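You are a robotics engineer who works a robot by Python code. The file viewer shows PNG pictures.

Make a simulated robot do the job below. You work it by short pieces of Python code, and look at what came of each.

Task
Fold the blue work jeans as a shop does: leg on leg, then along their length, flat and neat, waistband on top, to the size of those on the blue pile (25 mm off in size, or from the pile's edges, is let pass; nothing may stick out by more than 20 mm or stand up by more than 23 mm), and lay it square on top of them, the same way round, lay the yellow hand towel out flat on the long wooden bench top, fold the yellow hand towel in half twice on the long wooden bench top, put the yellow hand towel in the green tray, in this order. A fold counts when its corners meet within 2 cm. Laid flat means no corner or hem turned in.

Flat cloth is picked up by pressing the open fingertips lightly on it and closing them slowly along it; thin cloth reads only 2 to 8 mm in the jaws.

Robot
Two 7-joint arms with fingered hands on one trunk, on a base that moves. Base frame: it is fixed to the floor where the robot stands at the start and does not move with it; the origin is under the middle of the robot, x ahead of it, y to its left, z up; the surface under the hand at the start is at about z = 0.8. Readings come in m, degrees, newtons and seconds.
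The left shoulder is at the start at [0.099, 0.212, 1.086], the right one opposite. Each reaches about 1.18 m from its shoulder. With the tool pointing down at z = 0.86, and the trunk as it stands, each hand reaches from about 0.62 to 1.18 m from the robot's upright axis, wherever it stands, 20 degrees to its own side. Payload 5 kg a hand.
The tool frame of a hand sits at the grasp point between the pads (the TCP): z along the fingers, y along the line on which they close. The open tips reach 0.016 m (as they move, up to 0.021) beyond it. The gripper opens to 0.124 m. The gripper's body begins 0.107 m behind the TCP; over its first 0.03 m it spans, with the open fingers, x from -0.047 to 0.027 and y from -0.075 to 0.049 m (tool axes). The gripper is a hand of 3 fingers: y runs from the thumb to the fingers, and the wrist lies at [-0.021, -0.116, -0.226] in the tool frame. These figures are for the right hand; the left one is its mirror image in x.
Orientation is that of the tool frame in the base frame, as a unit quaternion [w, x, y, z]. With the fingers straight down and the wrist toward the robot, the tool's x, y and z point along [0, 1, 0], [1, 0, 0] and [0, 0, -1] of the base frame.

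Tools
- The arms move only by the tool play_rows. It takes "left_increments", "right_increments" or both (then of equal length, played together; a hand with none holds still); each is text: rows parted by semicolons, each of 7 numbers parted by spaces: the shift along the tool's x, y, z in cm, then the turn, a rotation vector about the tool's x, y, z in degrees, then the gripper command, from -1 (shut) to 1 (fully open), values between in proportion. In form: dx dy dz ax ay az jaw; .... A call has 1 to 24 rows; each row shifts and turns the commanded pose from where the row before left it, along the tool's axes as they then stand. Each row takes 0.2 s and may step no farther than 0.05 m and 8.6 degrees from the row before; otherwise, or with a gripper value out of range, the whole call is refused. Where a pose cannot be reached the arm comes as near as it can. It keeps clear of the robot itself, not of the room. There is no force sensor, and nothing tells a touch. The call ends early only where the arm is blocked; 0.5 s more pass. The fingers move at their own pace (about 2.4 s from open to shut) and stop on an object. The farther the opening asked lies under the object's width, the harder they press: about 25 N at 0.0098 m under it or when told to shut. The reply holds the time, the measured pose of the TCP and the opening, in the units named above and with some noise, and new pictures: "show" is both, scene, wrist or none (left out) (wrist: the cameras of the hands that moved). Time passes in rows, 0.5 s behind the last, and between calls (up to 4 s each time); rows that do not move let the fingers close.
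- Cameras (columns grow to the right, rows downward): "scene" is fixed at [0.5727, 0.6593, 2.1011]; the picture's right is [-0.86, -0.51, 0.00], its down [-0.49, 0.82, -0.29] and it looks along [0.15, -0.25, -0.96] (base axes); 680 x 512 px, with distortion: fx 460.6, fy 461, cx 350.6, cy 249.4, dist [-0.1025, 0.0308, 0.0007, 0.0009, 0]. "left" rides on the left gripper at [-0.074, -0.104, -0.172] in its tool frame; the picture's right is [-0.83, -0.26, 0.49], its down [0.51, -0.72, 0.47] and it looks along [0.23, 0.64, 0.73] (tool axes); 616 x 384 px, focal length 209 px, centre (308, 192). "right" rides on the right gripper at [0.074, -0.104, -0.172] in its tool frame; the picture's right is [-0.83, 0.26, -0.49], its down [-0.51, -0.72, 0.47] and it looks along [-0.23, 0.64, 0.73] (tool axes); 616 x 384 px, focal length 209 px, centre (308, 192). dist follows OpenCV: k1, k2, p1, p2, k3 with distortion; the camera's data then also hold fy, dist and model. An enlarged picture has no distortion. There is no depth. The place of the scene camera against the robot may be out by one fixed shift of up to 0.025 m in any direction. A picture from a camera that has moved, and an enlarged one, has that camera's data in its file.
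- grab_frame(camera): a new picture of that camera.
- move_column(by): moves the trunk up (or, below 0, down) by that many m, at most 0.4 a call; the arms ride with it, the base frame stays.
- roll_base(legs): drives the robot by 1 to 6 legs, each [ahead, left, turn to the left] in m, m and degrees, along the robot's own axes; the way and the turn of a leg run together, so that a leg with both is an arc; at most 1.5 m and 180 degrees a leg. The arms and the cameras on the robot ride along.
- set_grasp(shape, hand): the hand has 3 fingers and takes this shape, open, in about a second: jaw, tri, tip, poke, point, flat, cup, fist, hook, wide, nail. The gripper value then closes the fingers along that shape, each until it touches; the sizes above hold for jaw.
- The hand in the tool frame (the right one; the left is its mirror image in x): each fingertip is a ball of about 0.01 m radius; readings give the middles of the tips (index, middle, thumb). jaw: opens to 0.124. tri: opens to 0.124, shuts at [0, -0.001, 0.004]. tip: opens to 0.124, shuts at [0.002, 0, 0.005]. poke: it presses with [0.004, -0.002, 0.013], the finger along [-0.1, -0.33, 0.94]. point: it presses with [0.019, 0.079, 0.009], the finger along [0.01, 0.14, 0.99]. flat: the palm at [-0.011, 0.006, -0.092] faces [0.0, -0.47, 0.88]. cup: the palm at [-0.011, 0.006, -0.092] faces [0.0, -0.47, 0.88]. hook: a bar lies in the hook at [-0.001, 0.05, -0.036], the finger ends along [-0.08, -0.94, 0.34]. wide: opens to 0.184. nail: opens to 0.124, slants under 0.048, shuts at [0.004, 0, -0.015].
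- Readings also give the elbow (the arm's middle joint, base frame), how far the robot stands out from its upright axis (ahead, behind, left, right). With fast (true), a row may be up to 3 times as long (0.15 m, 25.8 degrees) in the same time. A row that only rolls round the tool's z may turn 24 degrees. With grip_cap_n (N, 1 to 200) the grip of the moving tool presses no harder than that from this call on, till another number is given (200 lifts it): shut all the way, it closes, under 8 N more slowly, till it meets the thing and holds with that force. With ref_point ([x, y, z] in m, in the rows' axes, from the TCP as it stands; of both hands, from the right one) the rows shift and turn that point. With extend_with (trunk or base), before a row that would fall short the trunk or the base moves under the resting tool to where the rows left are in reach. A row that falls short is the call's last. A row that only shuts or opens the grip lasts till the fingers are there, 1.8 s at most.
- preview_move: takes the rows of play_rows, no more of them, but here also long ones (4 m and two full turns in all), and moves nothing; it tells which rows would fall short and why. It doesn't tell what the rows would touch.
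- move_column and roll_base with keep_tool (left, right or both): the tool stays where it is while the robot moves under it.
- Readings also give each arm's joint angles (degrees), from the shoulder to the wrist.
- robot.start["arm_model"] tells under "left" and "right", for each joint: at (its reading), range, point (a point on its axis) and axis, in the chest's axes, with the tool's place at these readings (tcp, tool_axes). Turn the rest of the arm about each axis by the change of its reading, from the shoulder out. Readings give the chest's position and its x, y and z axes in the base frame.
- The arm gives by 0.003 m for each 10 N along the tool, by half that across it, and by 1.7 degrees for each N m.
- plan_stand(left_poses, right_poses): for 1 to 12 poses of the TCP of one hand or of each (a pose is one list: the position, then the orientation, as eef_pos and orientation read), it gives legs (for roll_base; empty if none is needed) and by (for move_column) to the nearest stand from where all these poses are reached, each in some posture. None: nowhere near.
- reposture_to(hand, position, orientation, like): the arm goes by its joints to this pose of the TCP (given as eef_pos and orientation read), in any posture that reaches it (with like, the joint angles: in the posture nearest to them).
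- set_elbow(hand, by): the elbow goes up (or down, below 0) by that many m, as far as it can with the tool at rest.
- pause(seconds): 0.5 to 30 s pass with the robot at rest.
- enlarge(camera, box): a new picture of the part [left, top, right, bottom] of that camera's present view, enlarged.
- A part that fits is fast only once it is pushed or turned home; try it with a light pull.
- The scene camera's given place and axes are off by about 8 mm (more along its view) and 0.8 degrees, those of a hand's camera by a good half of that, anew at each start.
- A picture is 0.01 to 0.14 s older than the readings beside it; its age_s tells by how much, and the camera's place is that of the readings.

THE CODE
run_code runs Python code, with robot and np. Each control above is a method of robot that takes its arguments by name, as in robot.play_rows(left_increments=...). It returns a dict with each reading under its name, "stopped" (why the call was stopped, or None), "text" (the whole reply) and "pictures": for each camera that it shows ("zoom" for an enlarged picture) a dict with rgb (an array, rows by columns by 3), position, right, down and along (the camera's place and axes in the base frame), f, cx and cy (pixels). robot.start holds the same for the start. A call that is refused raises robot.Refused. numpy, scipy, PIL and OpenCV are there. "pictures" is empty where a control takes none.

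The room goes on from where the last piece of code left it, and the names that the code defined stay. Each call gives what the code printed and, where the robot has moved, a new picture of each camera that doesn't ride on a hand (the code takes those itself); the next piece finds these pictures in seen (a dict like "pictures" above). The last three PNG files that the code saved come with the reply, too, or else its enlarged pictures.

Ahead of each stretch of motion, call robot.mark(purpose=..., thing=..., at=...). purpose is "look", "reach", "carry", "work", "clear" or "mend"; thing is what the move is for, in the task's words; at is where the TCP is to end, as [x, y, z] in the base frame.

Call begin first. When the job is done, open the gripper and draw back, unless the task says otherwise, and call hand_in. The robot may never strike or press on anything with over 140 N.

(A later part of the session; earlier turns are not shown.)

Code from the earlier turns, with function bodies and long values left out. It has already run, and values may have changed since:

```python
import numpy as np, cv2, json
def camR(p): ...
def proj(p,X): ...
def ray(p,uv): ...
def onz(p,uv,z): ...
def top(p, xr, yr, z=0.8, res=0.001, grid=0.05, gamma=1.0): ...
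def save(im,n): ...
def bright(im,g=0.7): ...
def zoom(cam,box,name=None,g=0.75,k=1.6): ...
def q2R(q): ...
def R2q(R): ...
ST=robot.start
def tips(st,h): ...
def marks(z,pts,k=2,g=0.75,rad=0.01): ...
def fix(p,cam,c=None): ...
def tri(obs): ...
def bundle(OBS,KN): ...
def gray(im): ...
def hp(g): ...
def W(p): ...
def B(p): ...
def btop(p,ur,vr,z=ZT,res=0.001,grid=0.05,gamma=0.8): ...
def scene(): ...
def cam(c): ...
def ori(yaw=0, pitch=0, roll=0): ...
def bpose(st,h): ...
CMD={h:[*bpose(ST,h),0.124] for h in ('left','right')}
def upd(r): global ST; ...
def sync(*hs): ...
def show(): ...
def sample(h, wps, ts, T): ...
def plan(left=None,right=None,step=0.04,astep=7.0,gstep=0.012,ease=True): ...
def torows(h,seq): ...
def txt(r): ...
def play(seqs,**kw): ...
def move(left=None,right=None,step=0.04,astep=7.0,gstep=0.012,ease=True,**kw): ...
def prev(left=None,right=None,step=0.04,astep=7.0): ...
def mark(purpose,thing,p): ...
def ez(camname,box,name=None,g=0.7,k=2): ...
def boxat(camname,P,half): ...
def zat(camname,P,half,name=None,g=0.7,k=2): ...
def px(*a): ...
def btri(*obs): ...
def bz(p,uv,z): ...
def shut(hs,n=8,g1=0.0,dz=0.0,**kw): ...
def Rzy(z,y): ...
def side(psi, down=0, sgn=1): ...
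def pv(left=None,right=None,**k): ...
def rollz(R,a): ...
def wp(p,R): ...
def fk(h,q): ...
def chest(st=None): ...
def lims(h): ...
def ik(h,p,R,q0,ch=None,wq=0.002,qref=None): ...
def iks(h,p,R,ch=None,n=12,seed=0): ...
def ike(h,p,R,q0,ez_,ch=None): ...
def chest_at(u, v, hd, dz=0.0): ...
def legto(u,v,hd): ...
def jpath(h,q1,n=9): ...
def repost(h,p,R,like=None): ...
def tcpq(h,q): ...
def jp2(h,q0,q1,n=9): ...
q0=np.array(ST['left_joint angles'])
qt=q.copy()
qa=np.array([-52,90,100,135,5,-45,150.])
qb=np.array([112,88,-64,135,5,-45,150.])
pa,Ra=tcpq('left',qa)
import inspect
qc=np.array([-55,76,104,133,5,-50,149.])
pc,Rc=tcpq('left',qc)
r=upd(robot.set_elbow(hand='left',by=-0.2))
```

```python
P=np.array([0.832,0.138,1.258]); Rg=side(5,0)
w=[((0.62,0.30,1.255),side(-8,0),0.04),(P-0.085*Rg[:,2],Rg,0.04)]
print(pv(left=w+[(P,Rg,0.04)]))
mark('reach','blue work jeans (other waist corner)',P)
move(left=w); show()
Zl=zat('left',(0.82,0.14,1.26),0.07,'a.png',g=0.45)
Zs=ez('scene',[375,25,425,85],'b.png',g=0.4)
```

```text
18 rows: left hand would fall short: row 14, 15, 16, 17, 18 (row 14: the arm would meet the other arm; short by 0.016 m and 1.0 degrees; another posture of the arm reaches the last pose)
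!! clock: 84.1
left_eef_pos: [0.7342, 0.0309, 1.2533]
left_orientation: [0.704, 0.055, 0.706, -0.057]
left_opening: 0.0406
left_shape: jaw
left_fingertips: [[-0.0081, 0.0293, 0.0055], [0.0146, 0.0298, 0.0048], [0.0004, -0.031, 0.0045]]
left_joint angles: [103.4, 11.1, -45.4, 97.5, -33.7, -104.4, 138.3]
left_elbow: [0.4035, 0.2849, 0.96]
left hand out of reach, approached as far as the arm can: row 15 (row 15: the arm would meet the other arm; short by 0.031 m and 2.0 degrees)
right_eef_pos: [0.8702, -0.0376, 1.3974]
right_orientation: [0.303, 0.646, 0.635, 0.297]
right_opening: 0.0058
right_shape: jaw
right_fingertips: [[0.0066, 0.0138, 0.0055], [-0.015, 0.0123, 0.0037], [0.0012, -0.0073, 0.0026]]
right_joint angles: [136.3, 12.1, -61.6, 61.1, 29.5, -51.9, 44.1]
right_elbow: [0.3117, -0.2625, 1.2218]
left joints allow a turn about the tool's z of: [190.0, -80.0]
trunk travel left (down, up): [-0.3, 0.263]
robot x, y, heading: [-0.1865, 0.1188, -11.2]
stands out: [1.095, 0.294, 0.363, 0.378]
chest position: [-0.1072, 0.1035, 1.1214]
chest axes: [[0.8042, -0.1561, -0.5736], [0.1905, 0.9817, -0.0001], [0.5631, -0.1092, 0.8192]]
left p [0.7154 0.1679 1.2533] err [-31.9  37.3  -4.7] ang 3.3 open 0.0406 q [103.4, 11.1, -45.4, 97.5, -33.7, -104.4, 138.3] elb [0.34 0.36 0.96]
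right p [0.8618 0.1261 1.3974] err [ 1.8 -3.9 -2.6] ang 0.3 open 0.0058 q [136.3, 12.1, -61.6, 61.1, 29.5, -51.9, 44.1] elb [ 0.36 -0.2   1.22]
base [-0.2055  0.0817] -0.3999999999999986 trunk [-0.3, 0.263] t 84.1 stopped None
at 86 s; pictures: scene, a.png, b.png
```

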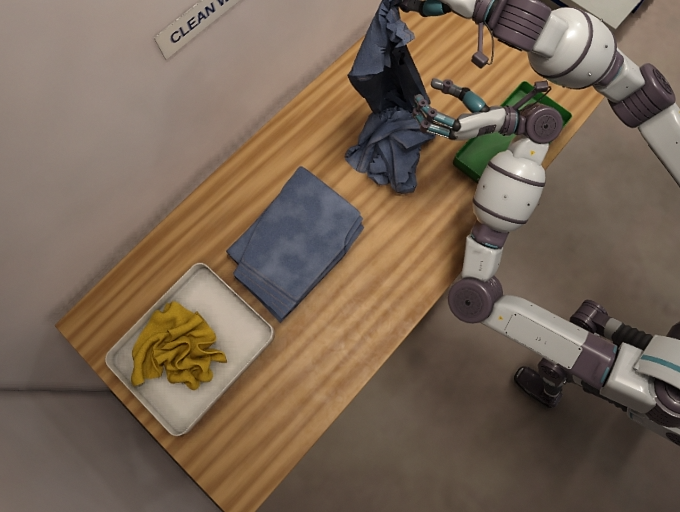

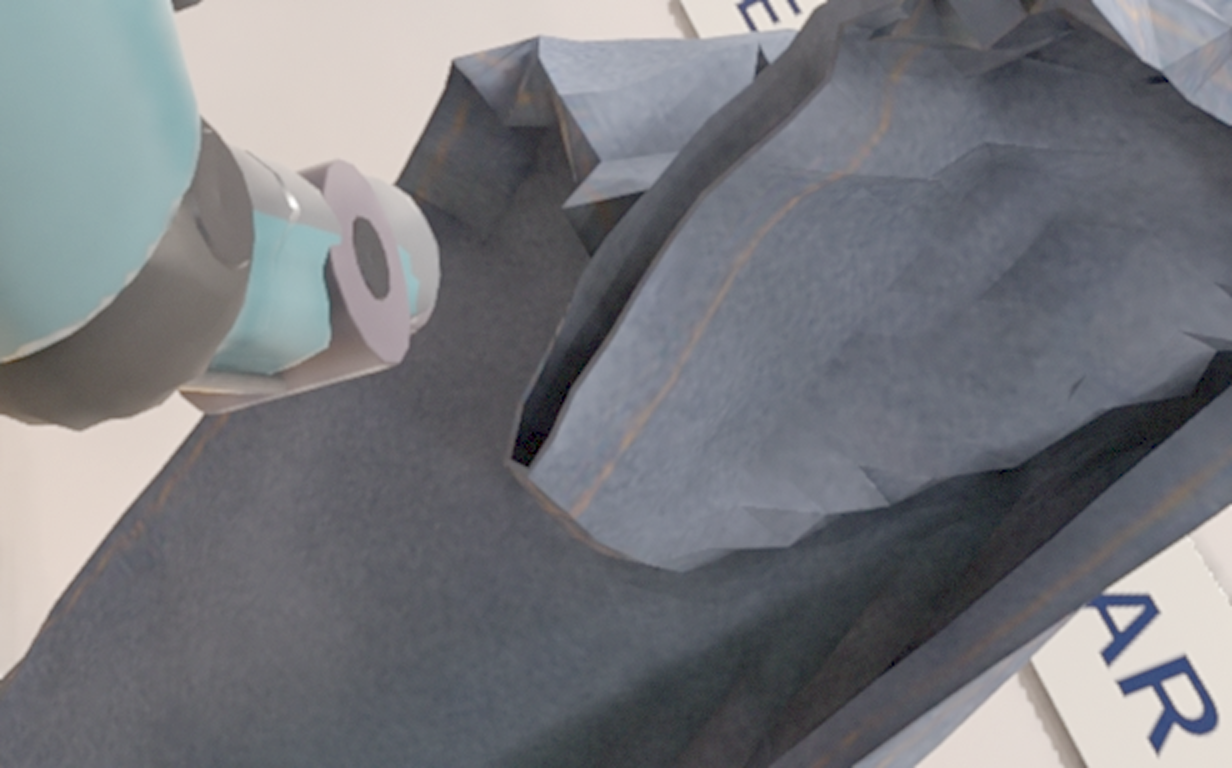

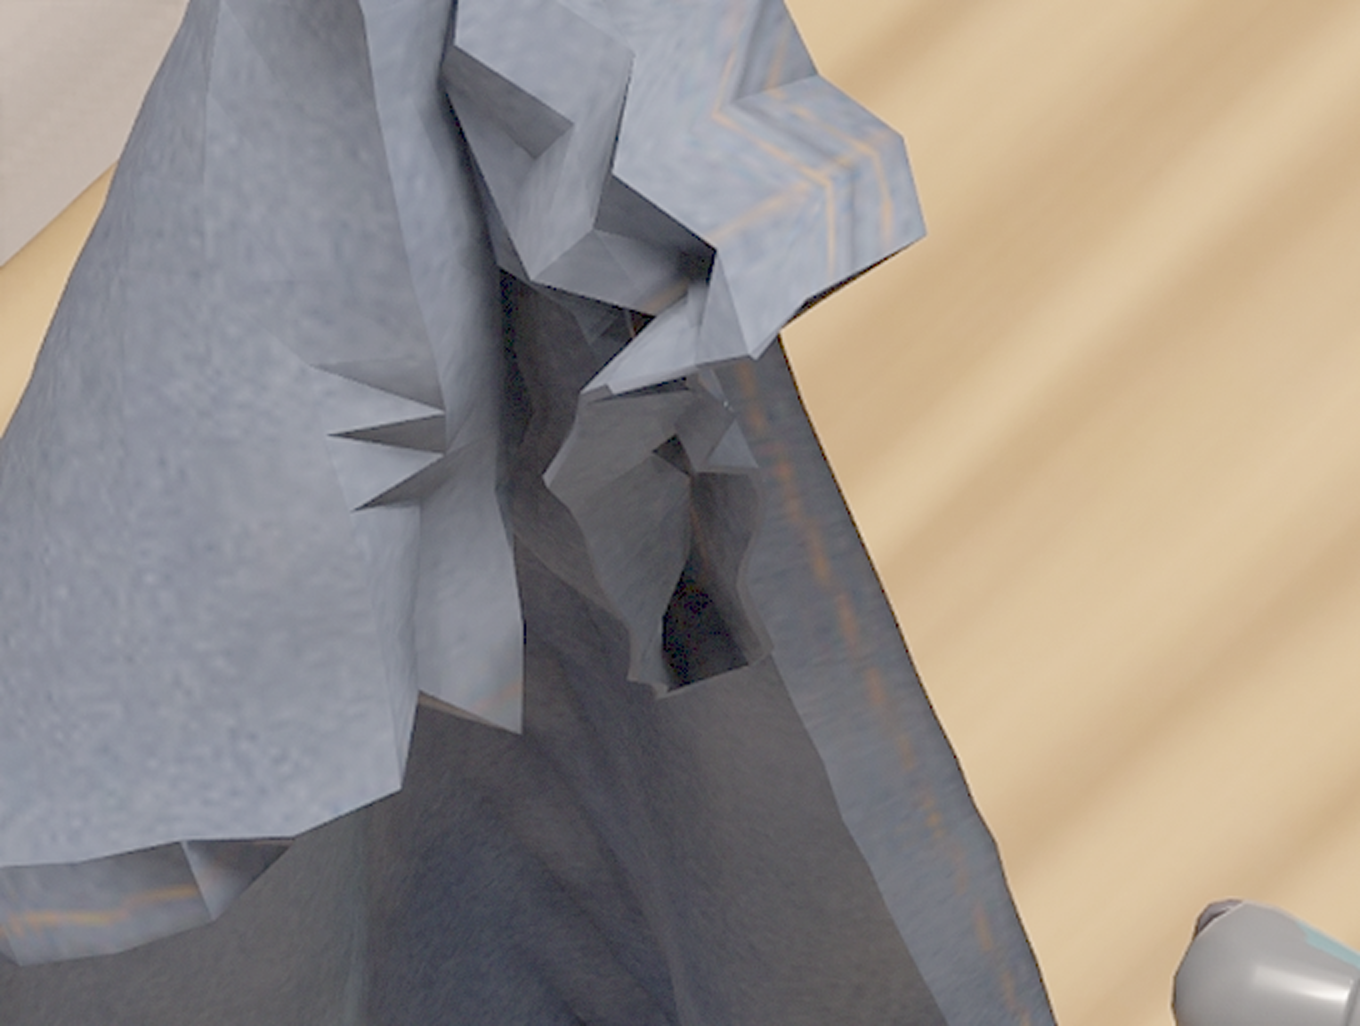

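```python
sync('left')
def go(left=None,right=None,**k):
    kk={a:b for a,b in k.items() if a in ('step','astep')}
    t=pv(left,right,**kk)
    if 'every row is in reach' not in t: print('NOT MOVED:',t); return False
    return move(left,right,**k)
print('rim bottom',btri((Zs,(662,698)),(Zl,(510,460))))
print('rim r',btri((Zs,(773,655)),(Zl,(530,470))))
print('pleat',btri((Zs,(521,733)),(Zl,(565,208))))
print('rim r up',btri((Zs,(738,590)),(Zl,(640,280))))
for psi in (-5,5):
  for dn in (-10,-20,-30):
    for ro in (0,20):
        R=rollz(side(psi,dn),ro)
        print(psi,dn,ro,pv(left=[(P-0.07*R[:,2],R,0.04),(P,R,0.04)])[:170])
```

```text
rim bottom (array([0.8163, 0.1367, 1.2361]), [array([ 1., -8.]), array([-5., -2.])])
rim r (array([0.8045, 0.1289, 1.2444]), [array([-1.,  6.]), array([5., 2.])])
pleat (array([0.8143, 0.1734, 1.2642]), [array([ 1., -8.]), array([-5., -2.])])
rim r up (array([0.8003, 0.1476, 1.2766]), [array([-2., 10.]), array([7., 3.])])
-5 -10 0 5 rows: every row is in reach
-5 -10 20 7 rows: every row is in reach
-5 -20 0 6 rows: every row is in reach
-5 -20 20 7 rows: every row is in reach
-5 -30 0 8 rows: every row is in reach
-5 -30 20 8 rows: every row is in reach
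5 -10 0 5 rows: left hand would fall short: row 1, 2, 3, 4, 5 (row 1: the arm would meet the other arm; short by 0.018 m and 3.0 degrees; another posture of the arm reaches the l
5 -10 20 7 rows: left hand would fall short: row 1, 2, 3, 4, 5, 6, 7 (row 1: the arm would meet the other arm; short by 0.008 m and 3.0 degrees; another posture of the arm reaches
5 -20 0 6 rows: every row is in reach
5 -20 20 7 rows: every row is in reach
5 -30 0 8 rows: every row is in reach
5 -30 20 9 rows: every row is in reach
at 86 s; pictures: scene
```

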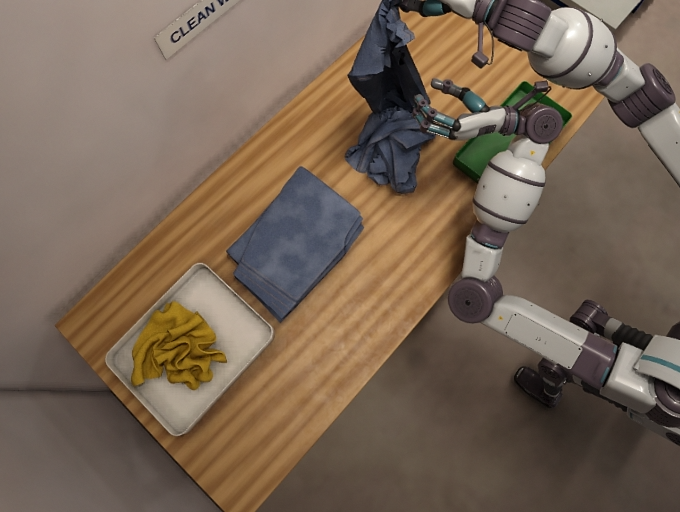

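```python
Rg=side(-6,-15); P=np.array([0.828,0.132,1.259])
mark('reach','blue work jeans (other waist corner)',P)
ok=go(left=[(P-0.055*Rg[:,2],Rg,0.036),(P,Rg,0.036)],step=0.025); show()
Zl=zat('left',(0.82,0.14,1.26),0.06,'a.png',g=0.45)
Zs=ez('scene',[375,25,435,95],'b.png',g=0.4)
```

```text
left p [0.826  0.1329 1.2601] err [-2.   0.9  1.1] ang 0.3 open 0.0375 q [105.0, 8.7, -48.1, 78.9, -39.6, -80.3, 159.3] elb [0.35 0.34 0.97]
right p [0.8619 0.126  1.3974] err [ 1.9 -4.  -2.6] ang 0.4 open 0.0058 q [136.3, 12.1, -61.6, 61.1, 29.5, -51.9, 44.2] elb [ 0.35 -0.2   1.22]
base [-0.2055  0.0817] -0.3999999999999986 trunk [-0.3, 0.263] t 88.1 stopped None
at 88 s; pictures: scene, a.png, b.png
```

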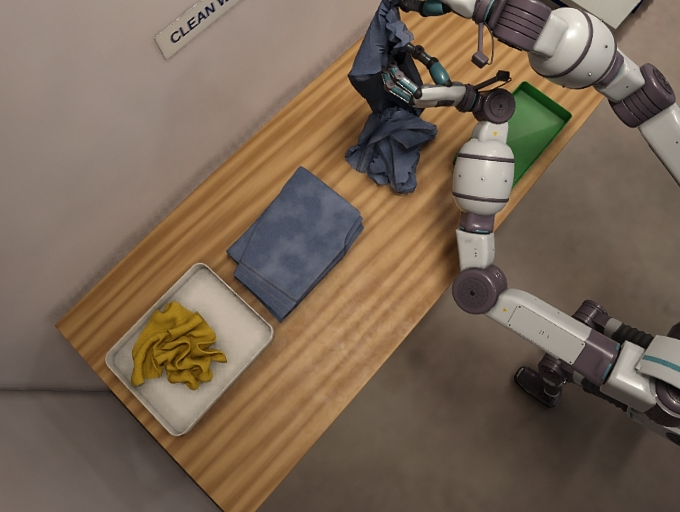

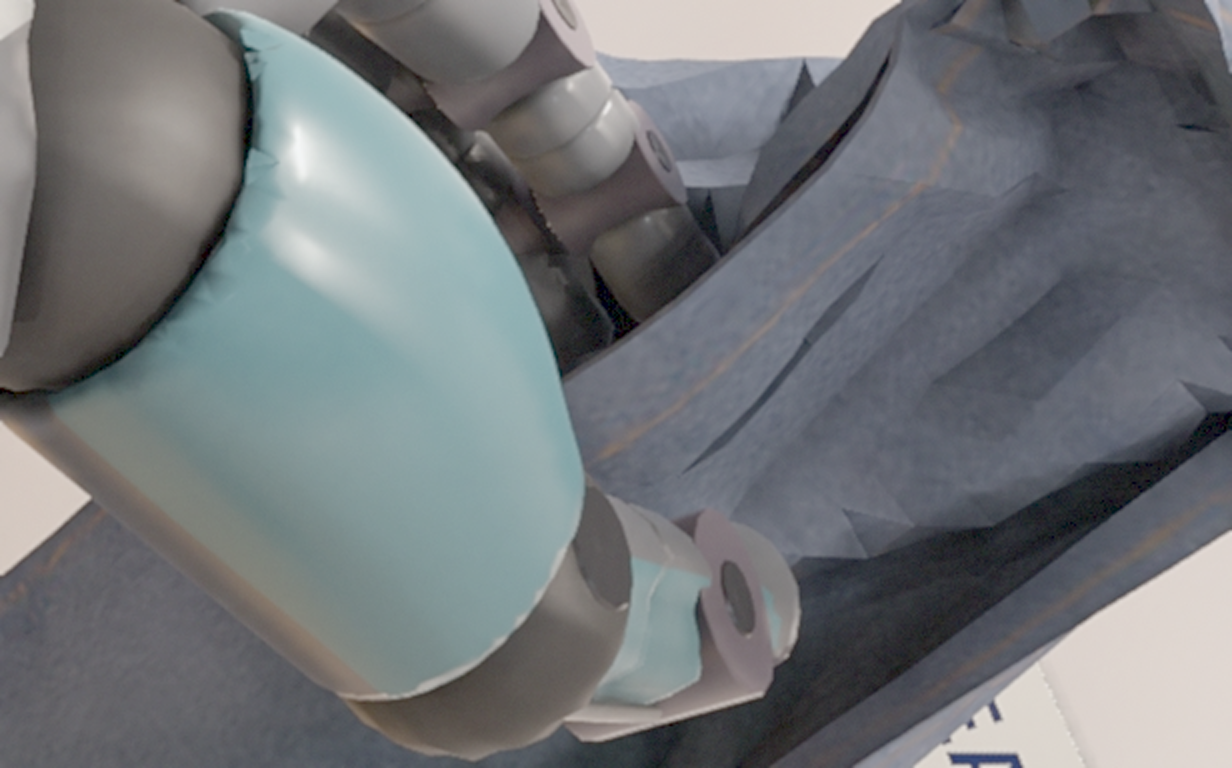

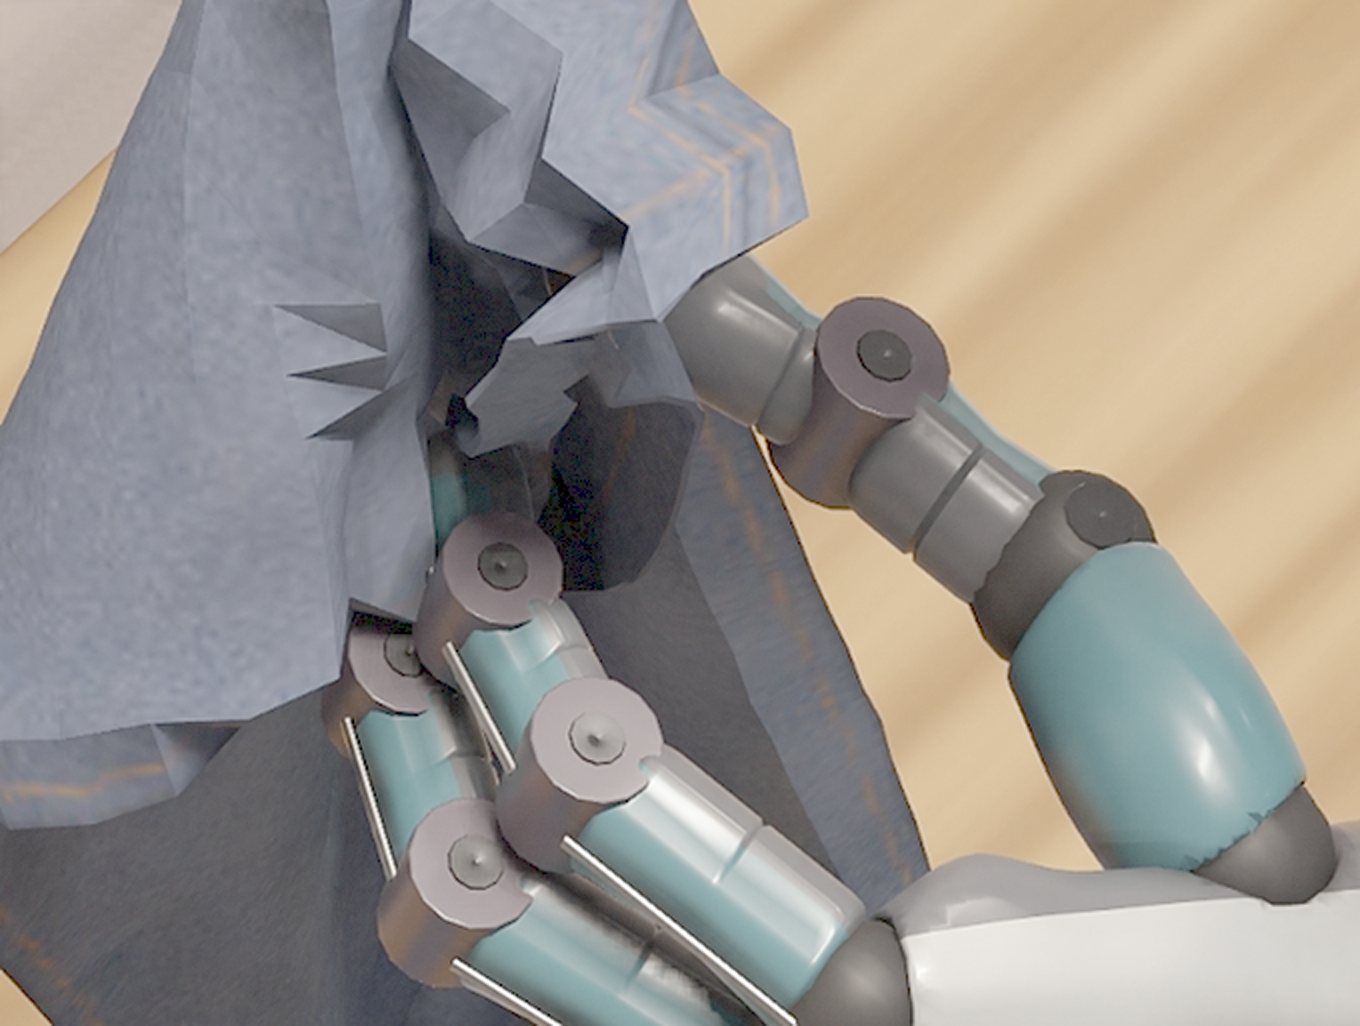

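```python
shut(['left'],4); show()
Zs=ez('scene',[375,25,435,95],'b.png',g=0.4)
Zl=zat('left',(0.82,0.14,1.26),0.06,'a.png',g=0.45)
w=[((0.82,0.20,1.29),rollz(side(-6,15),15),None),((0.83,0.33,1.38),ori(-5,50),None)]
print(pv(left=w))
```

```text
left p [0.8265 0.1328 1.2598] err [-1.5  0.8  0.8] ang 0.3 open 0.0098 q [105.0, 8.7, -48.1, 78.9, -39.6, -80.3, 159.4] elb [0.35 0.34 0.97]
right p [0.862  0.1259 1.3972] err [ 2.  -4.1 -2.8] ang 0.4 open 0.0058 q [136.3, 12.1, -61.6, 61.1, 29.5, -51.9, 44.2] elb [ 0.35 -0.2   1.22]
base [-0.2055  0.0817] -0.3999999999999986 trunk [-0.3, 0.263] t 90.2 stopped None
17 rows: every row is in reach
at 90 s; pictures: scene, b.png, a.png
```

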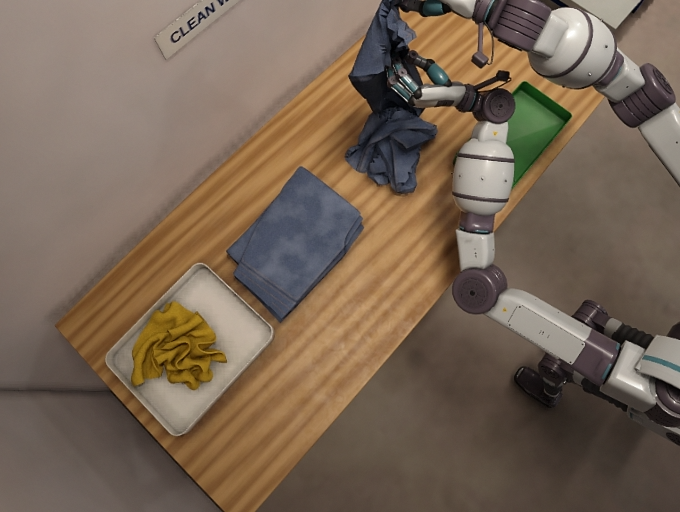

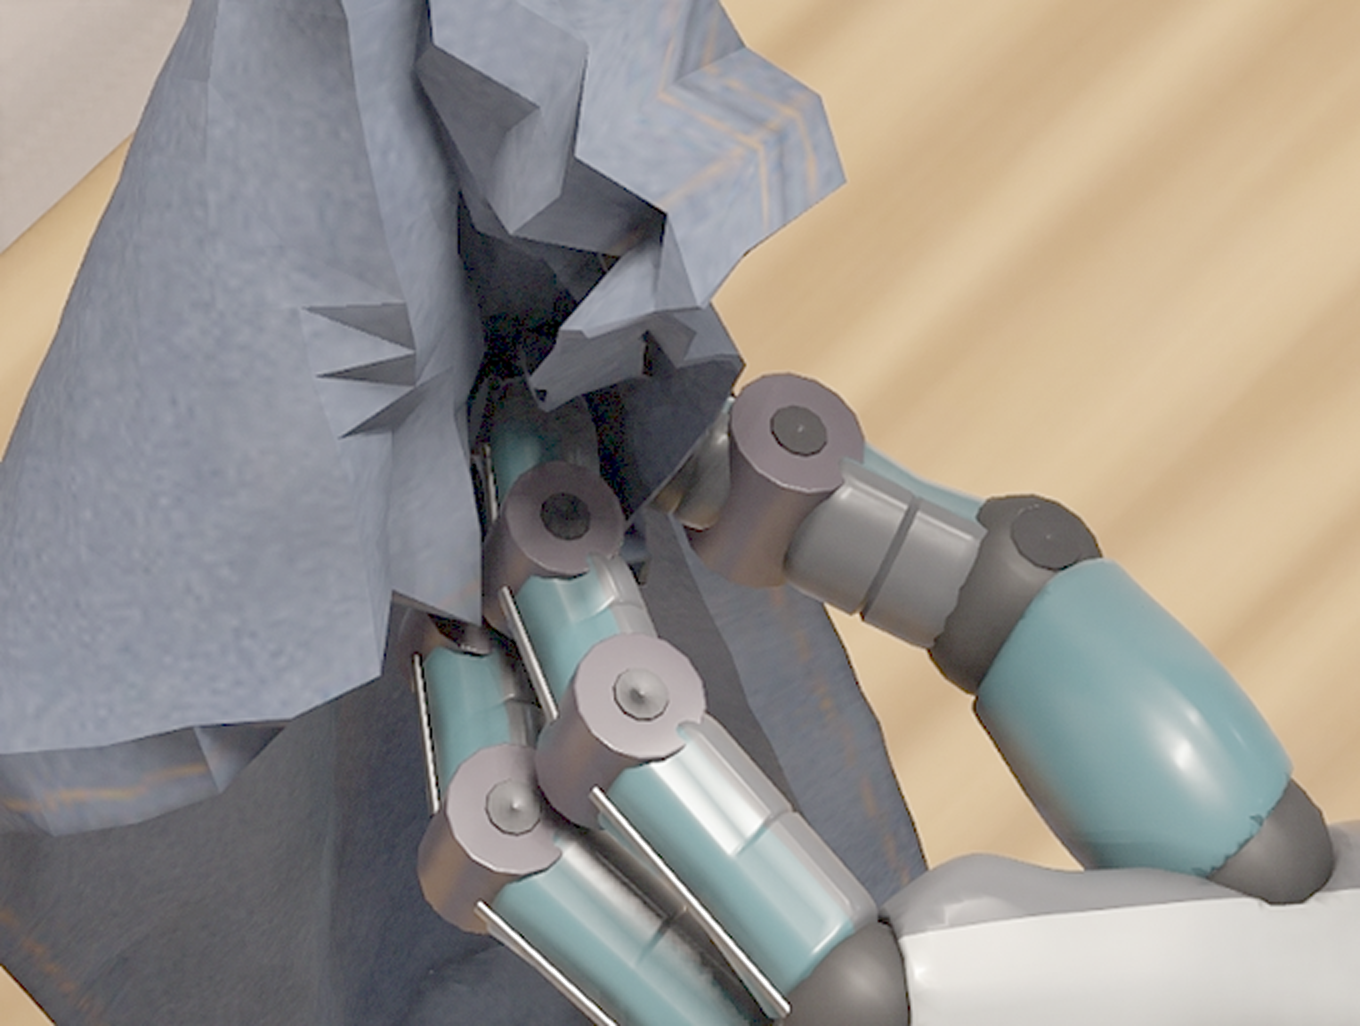

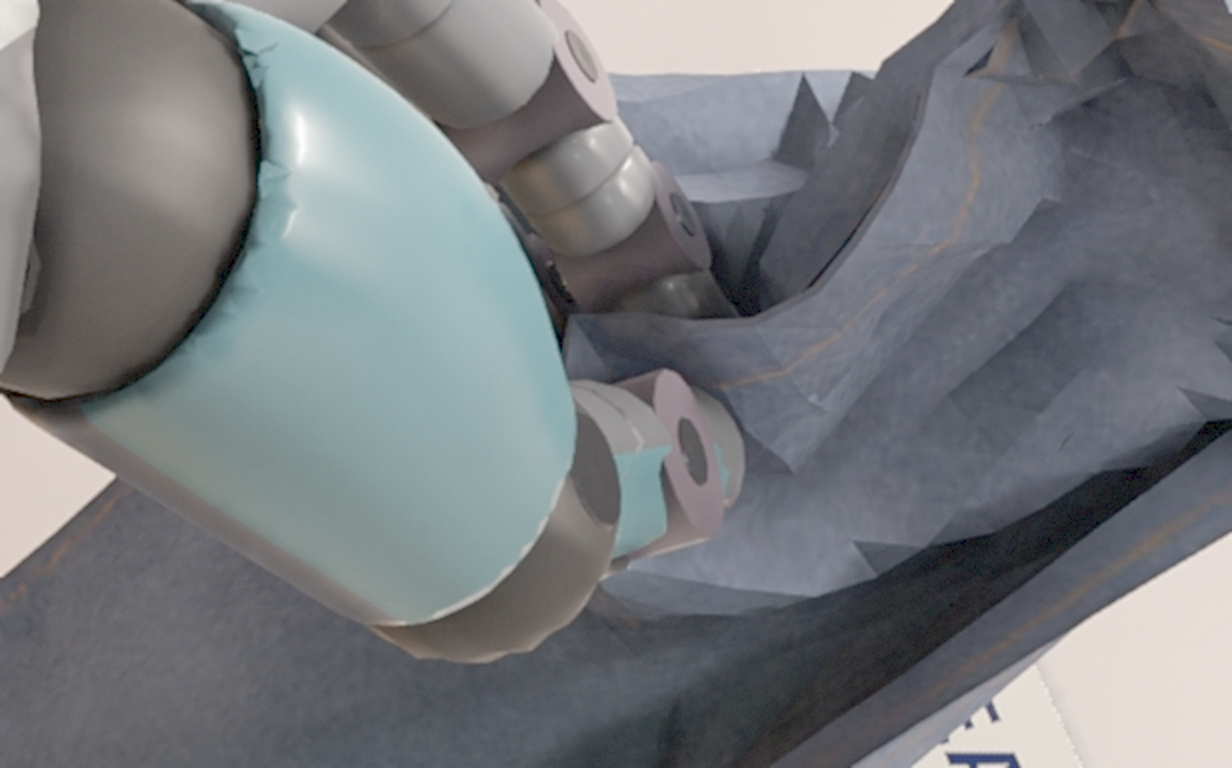

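```python
mark('work','blue work jeans (spread the waistband)',(0.85,0.42,1.37))
ok=go(left=[((0.82,0.23,1.28),rollz(side(-8,15),15),None),((0.85,0.42,1.37),ori(-15,50),None)],
      right=[((0.86,0.14,1.395),ori(10,50),None),((0.85,0.18,1.37),ori(15,50),None)],step=0.03); show()
Zs=zat('scene',(0.85,0.3,1.25),0.25,'a.png',g=0.6)
save(cv2.resize(bright(cam('right')['rgb'],0.6),None,fx=2,fy=2),'b.png')
save(cv2.resize(bright(cam('left')['rgb'],0.6),None,fx=2,fy=2),'c.png')
```

```text
left p [0.8469 0.4102 1.3732] err [-3.1 -9.8  3.2] ang 0.9 open 0.0007 q [135.3, 43.6, -64.7, 64.8, 73.6, -35.9, 7.2] elb [0.25 0.6  1.2 ]
right p [0.848  0.1869 1.3676] err [-2.   6.9 -2.4] ang 0.5 open 0.0029 q [133.5, 10.0, -61.3, 63.1, 29.5, -49.3, 44.4] elb [ 0.36 -0.19  1.2 ]
base [-0.2056  0.0817] -0.3999999999999986 trunk [-0.3, 0.263] t 94.5 stopped None
at 97 s; pictures: scene, a.png, b.png, c.png
```

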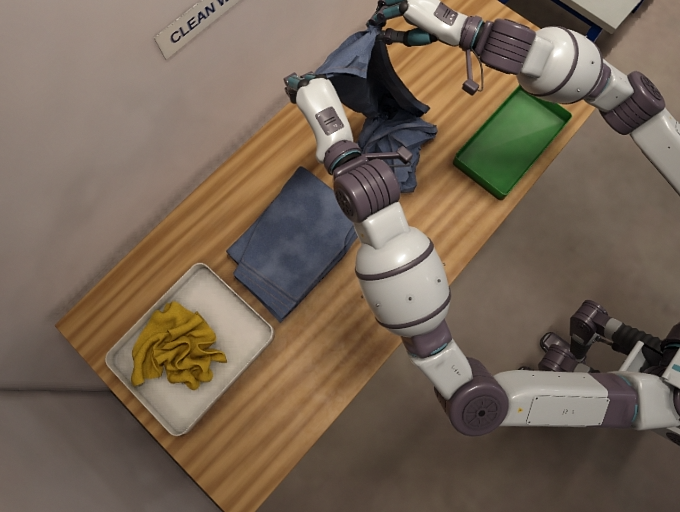

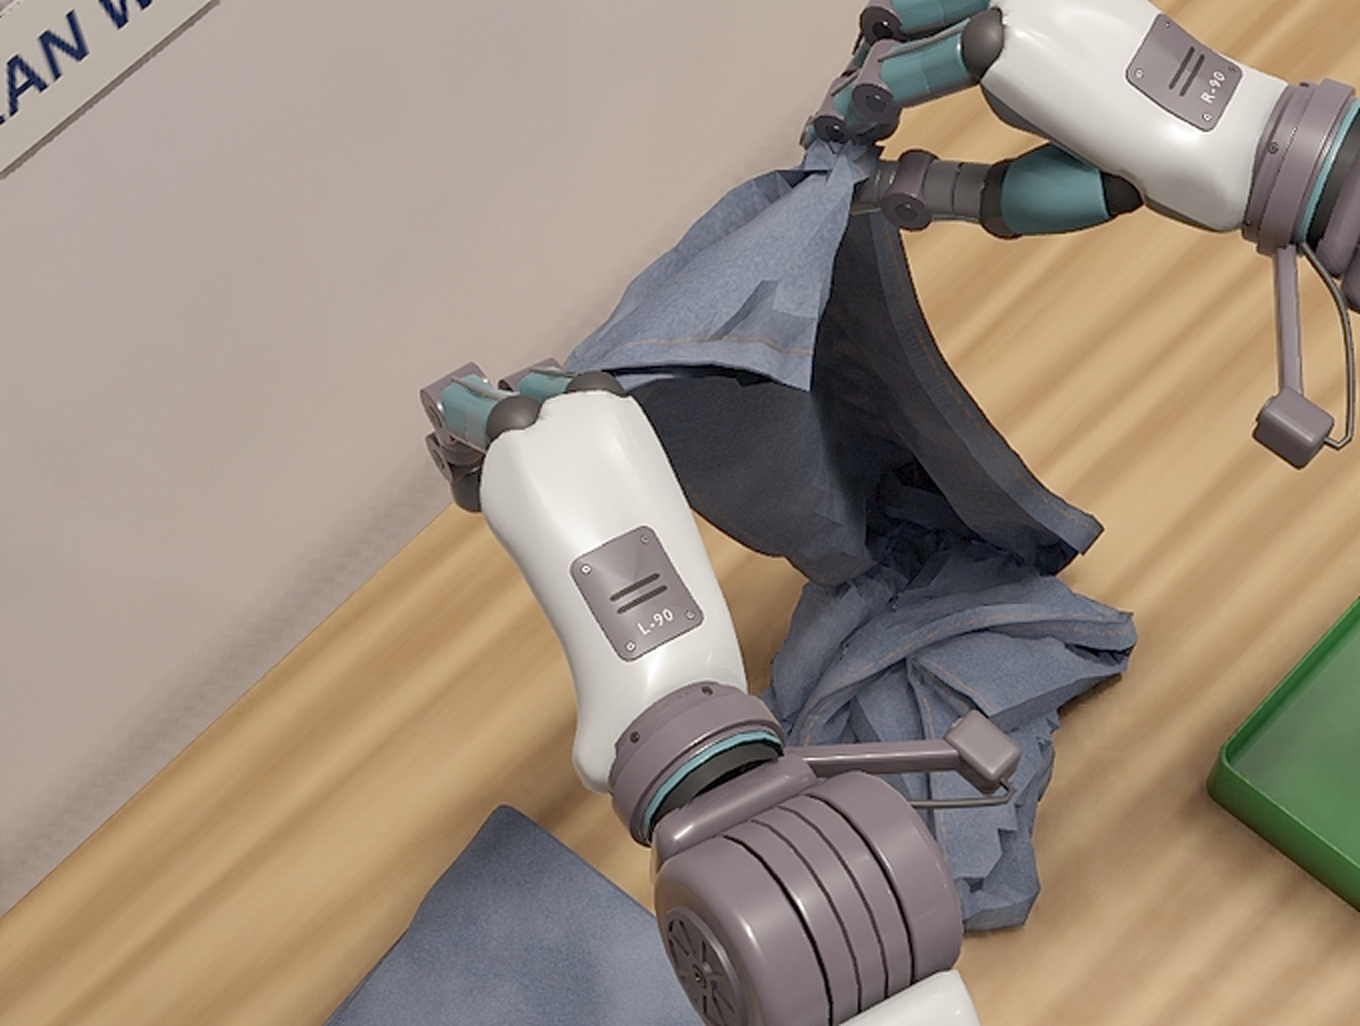

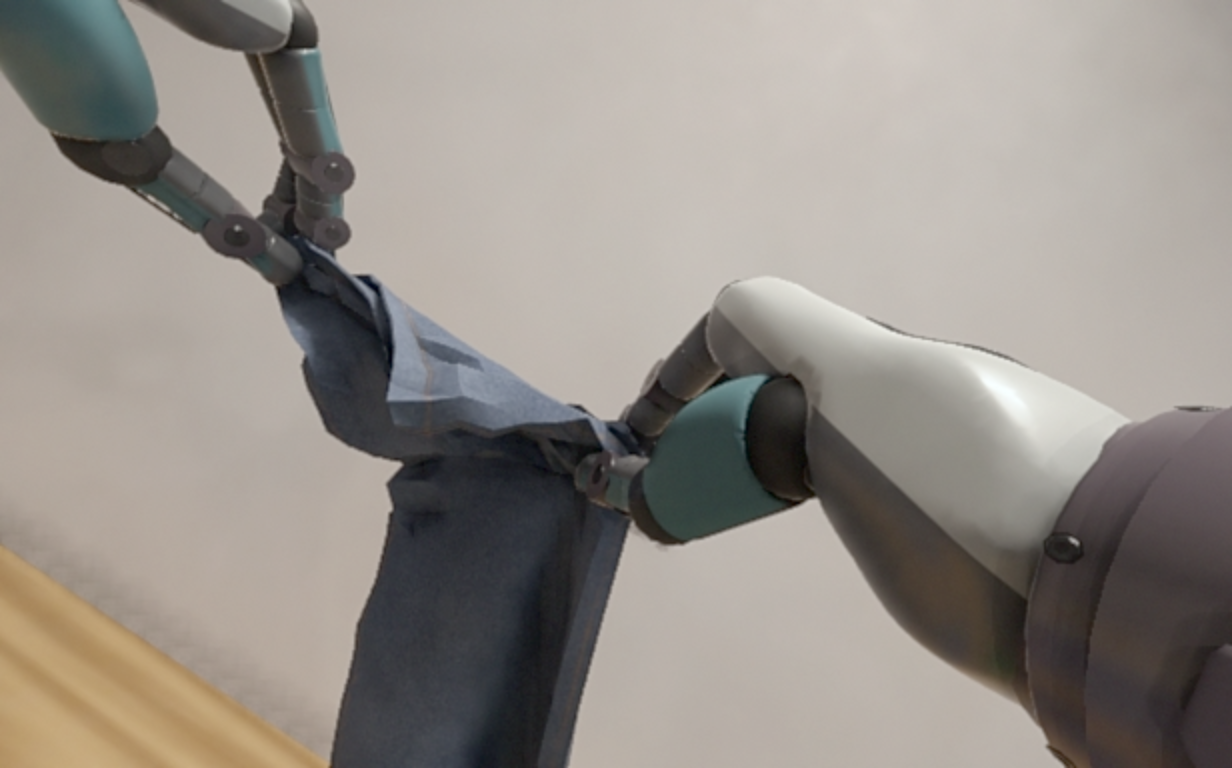

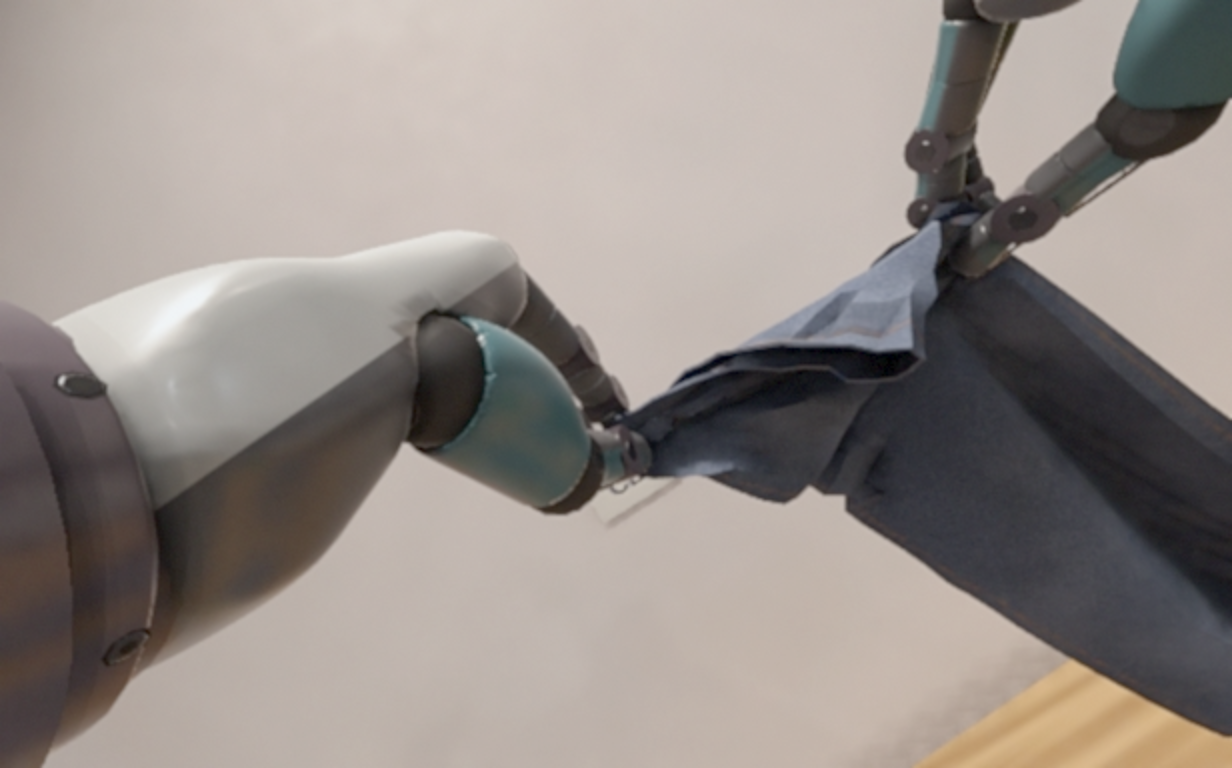

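```python
mark('clear','blue work jeans (leg hem)',(0.62,0.45,1.2))
p=CMD['left'][0]; R=CMD['left'][1]
move(left=[(p+[0,-0.018,0],R,0.0),(p+[0,-0.018,0],R,0.05)],ease=False)
ok=go(left=[(p+[-0.05,0.04,0.02],R,0.07),((0.60,0.52,1.18),ori(-25,20),0.07)]); show()
Zs=ez('scene',[335,80,455,200],'a.png',g=0.6)
save(cv2.resize(bright(cam('left')['rgb'],0.6),None,fx=2,fy=2),'b.png')
Zl=zat('left',(0.82,0.1,0.86),0.2,'c.png',g=0.6)
```

```text
left p [0.5992 0.5217 1.1835] err [-0.8  1.7  3.5] ang 0.5 open 0.0701 q [128.9, 72.1, -64.4, 94.0, 94.9, -61.9, -1.8] elb [0.07 0.74 1.14]
right p [0.8514 0.1754 1.3679] err [ 1.4 -4.6 -2.1] ang 0.2 open 0.0 q [133.7, 10.5, -61.1, 63.0, 29.7, -49.5, 44.0] elb [ 0.36 -0.19  1.2 ]
base [-0.2055  0.0817] -0.3999999999999986 trunk [-0.3, 0.263] t 103.4 stopped None
at 105 s; pictures: scene, a.png, b.png, c.png
```

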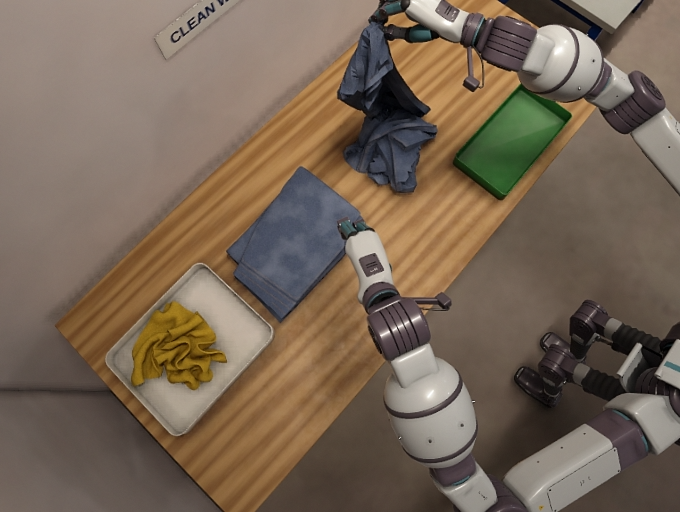

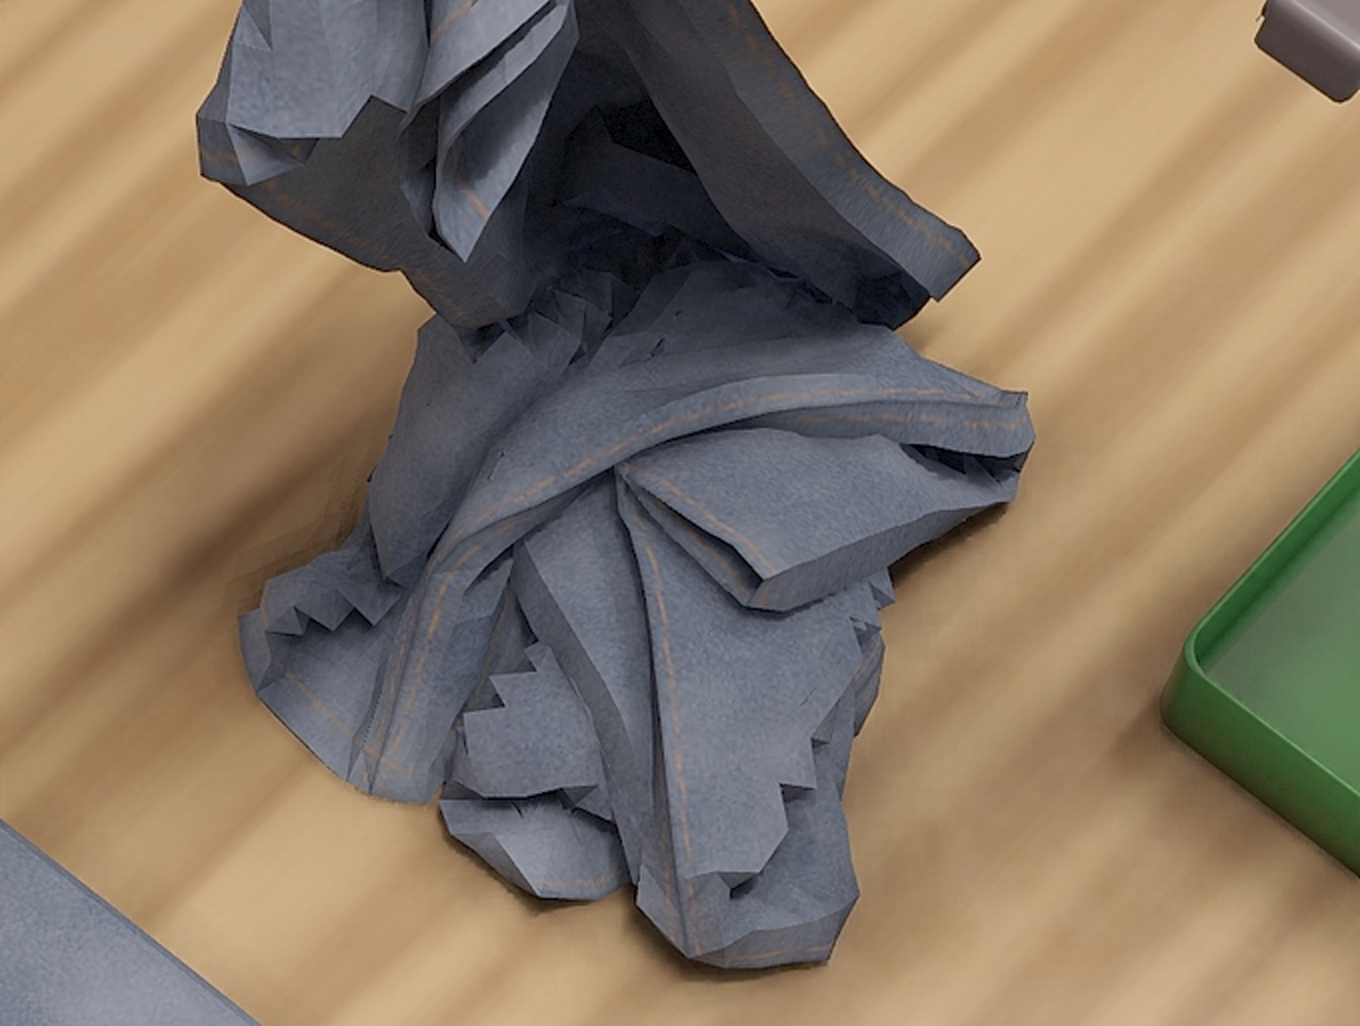

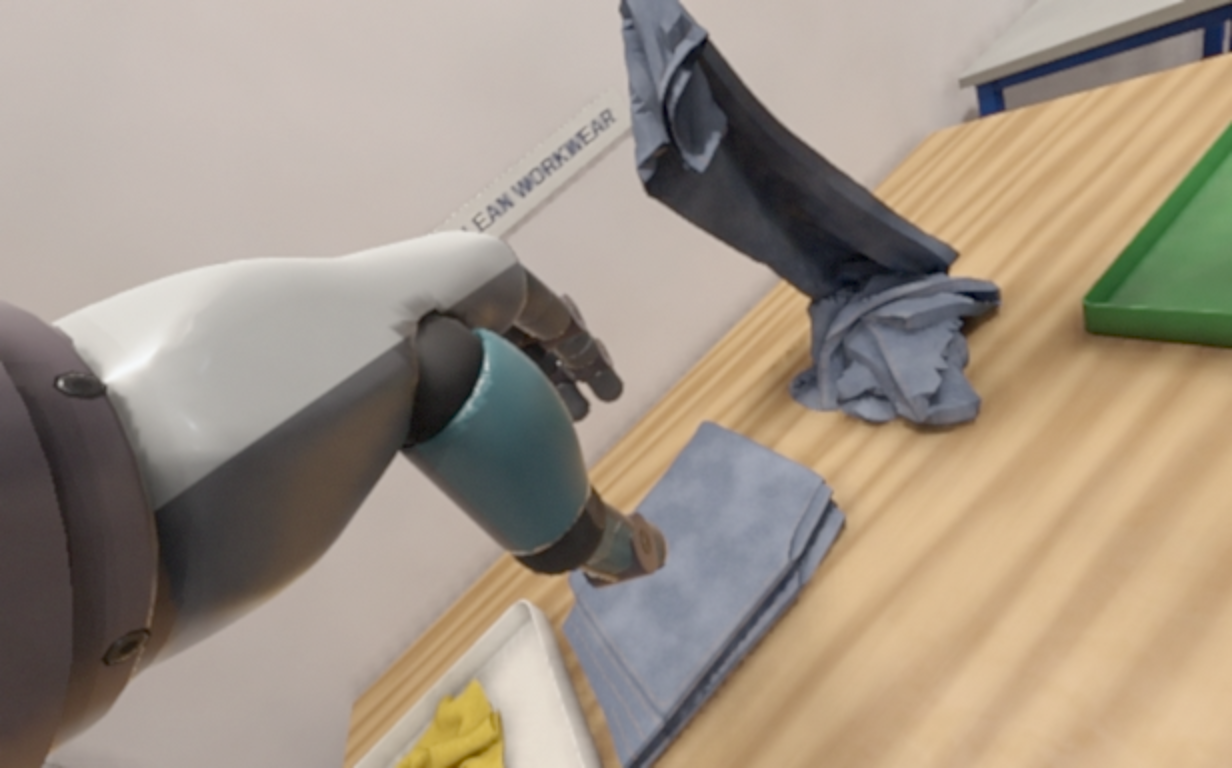

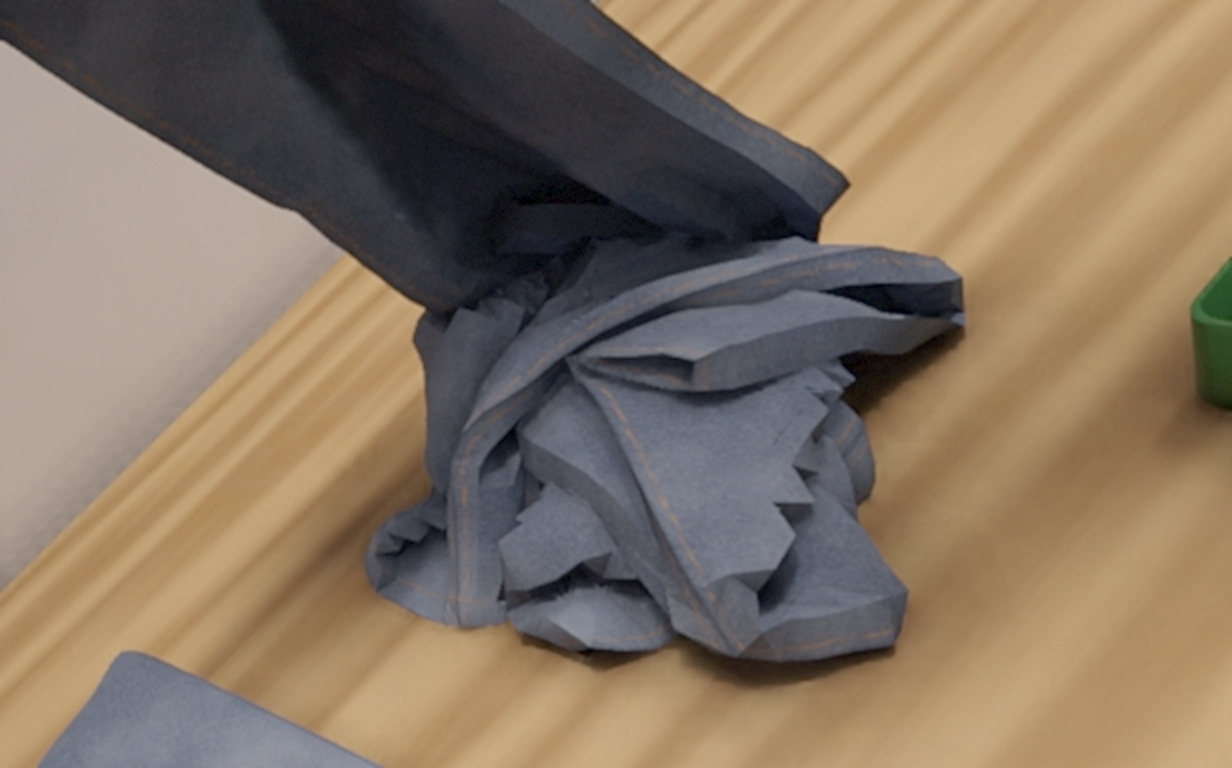

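```python
mark('work','blue work jeans (draw the hips out of the heap)',(0.80,0.12,1.82))
w=[((0.80,0.12,1.82),ori(15,80),None)]
print(pv(right=w))
ok=go(right=w,step=0.035); show()
Zs=ez('scene',[320,0,470,200],'a.png',g=0.55)
save(cv2.resize(bright(cam('left')['rgb'],0.6),None,fx=2,fy=2),'b.png')
Zl=ez('left',[320,20,540,230],'c.png',g=0.5)
```

```text
13 rows: right hand would fall short: row 12, 13 (row 12: the arm is stretched; short by 0.027 m and 2.0 degrees; the last pose is in reach with the trunk moved by 0.05 m)
NOT MOVED: 15 rows: right hand would fall short: row 14, 15 (row 14: the arm is stretched; short by 0.032 m and 2.0 degrees; the last pose is in reach with the trunk moved by 0.05 m)
left p [0.5992 0.5217 1.1835] err [-0.8  1.7  3.5] ang 0.5 open 0.0701 q [128.9, 72.1, -64.4, 94.0, 94.9, -61.9, -1.8] elb [0.07 0.74 1.14]
right p [0.8514 0.1754 1.3679] err [ 1.4 -4.6 -2.1] ang 0.2 open 0.0 q [133.7, 10.5, -61.1, 63.0, 29.7, -49.5, 44.0] elb [ 0.36 -0.19  1.2 ]
base [-0.2055  0.0817] -0.3999999999999986 trunk [-0.3, 0.263] t 103.4 stopped None
at 105 s; pictures: scene, a.png, b.png, c.png
```

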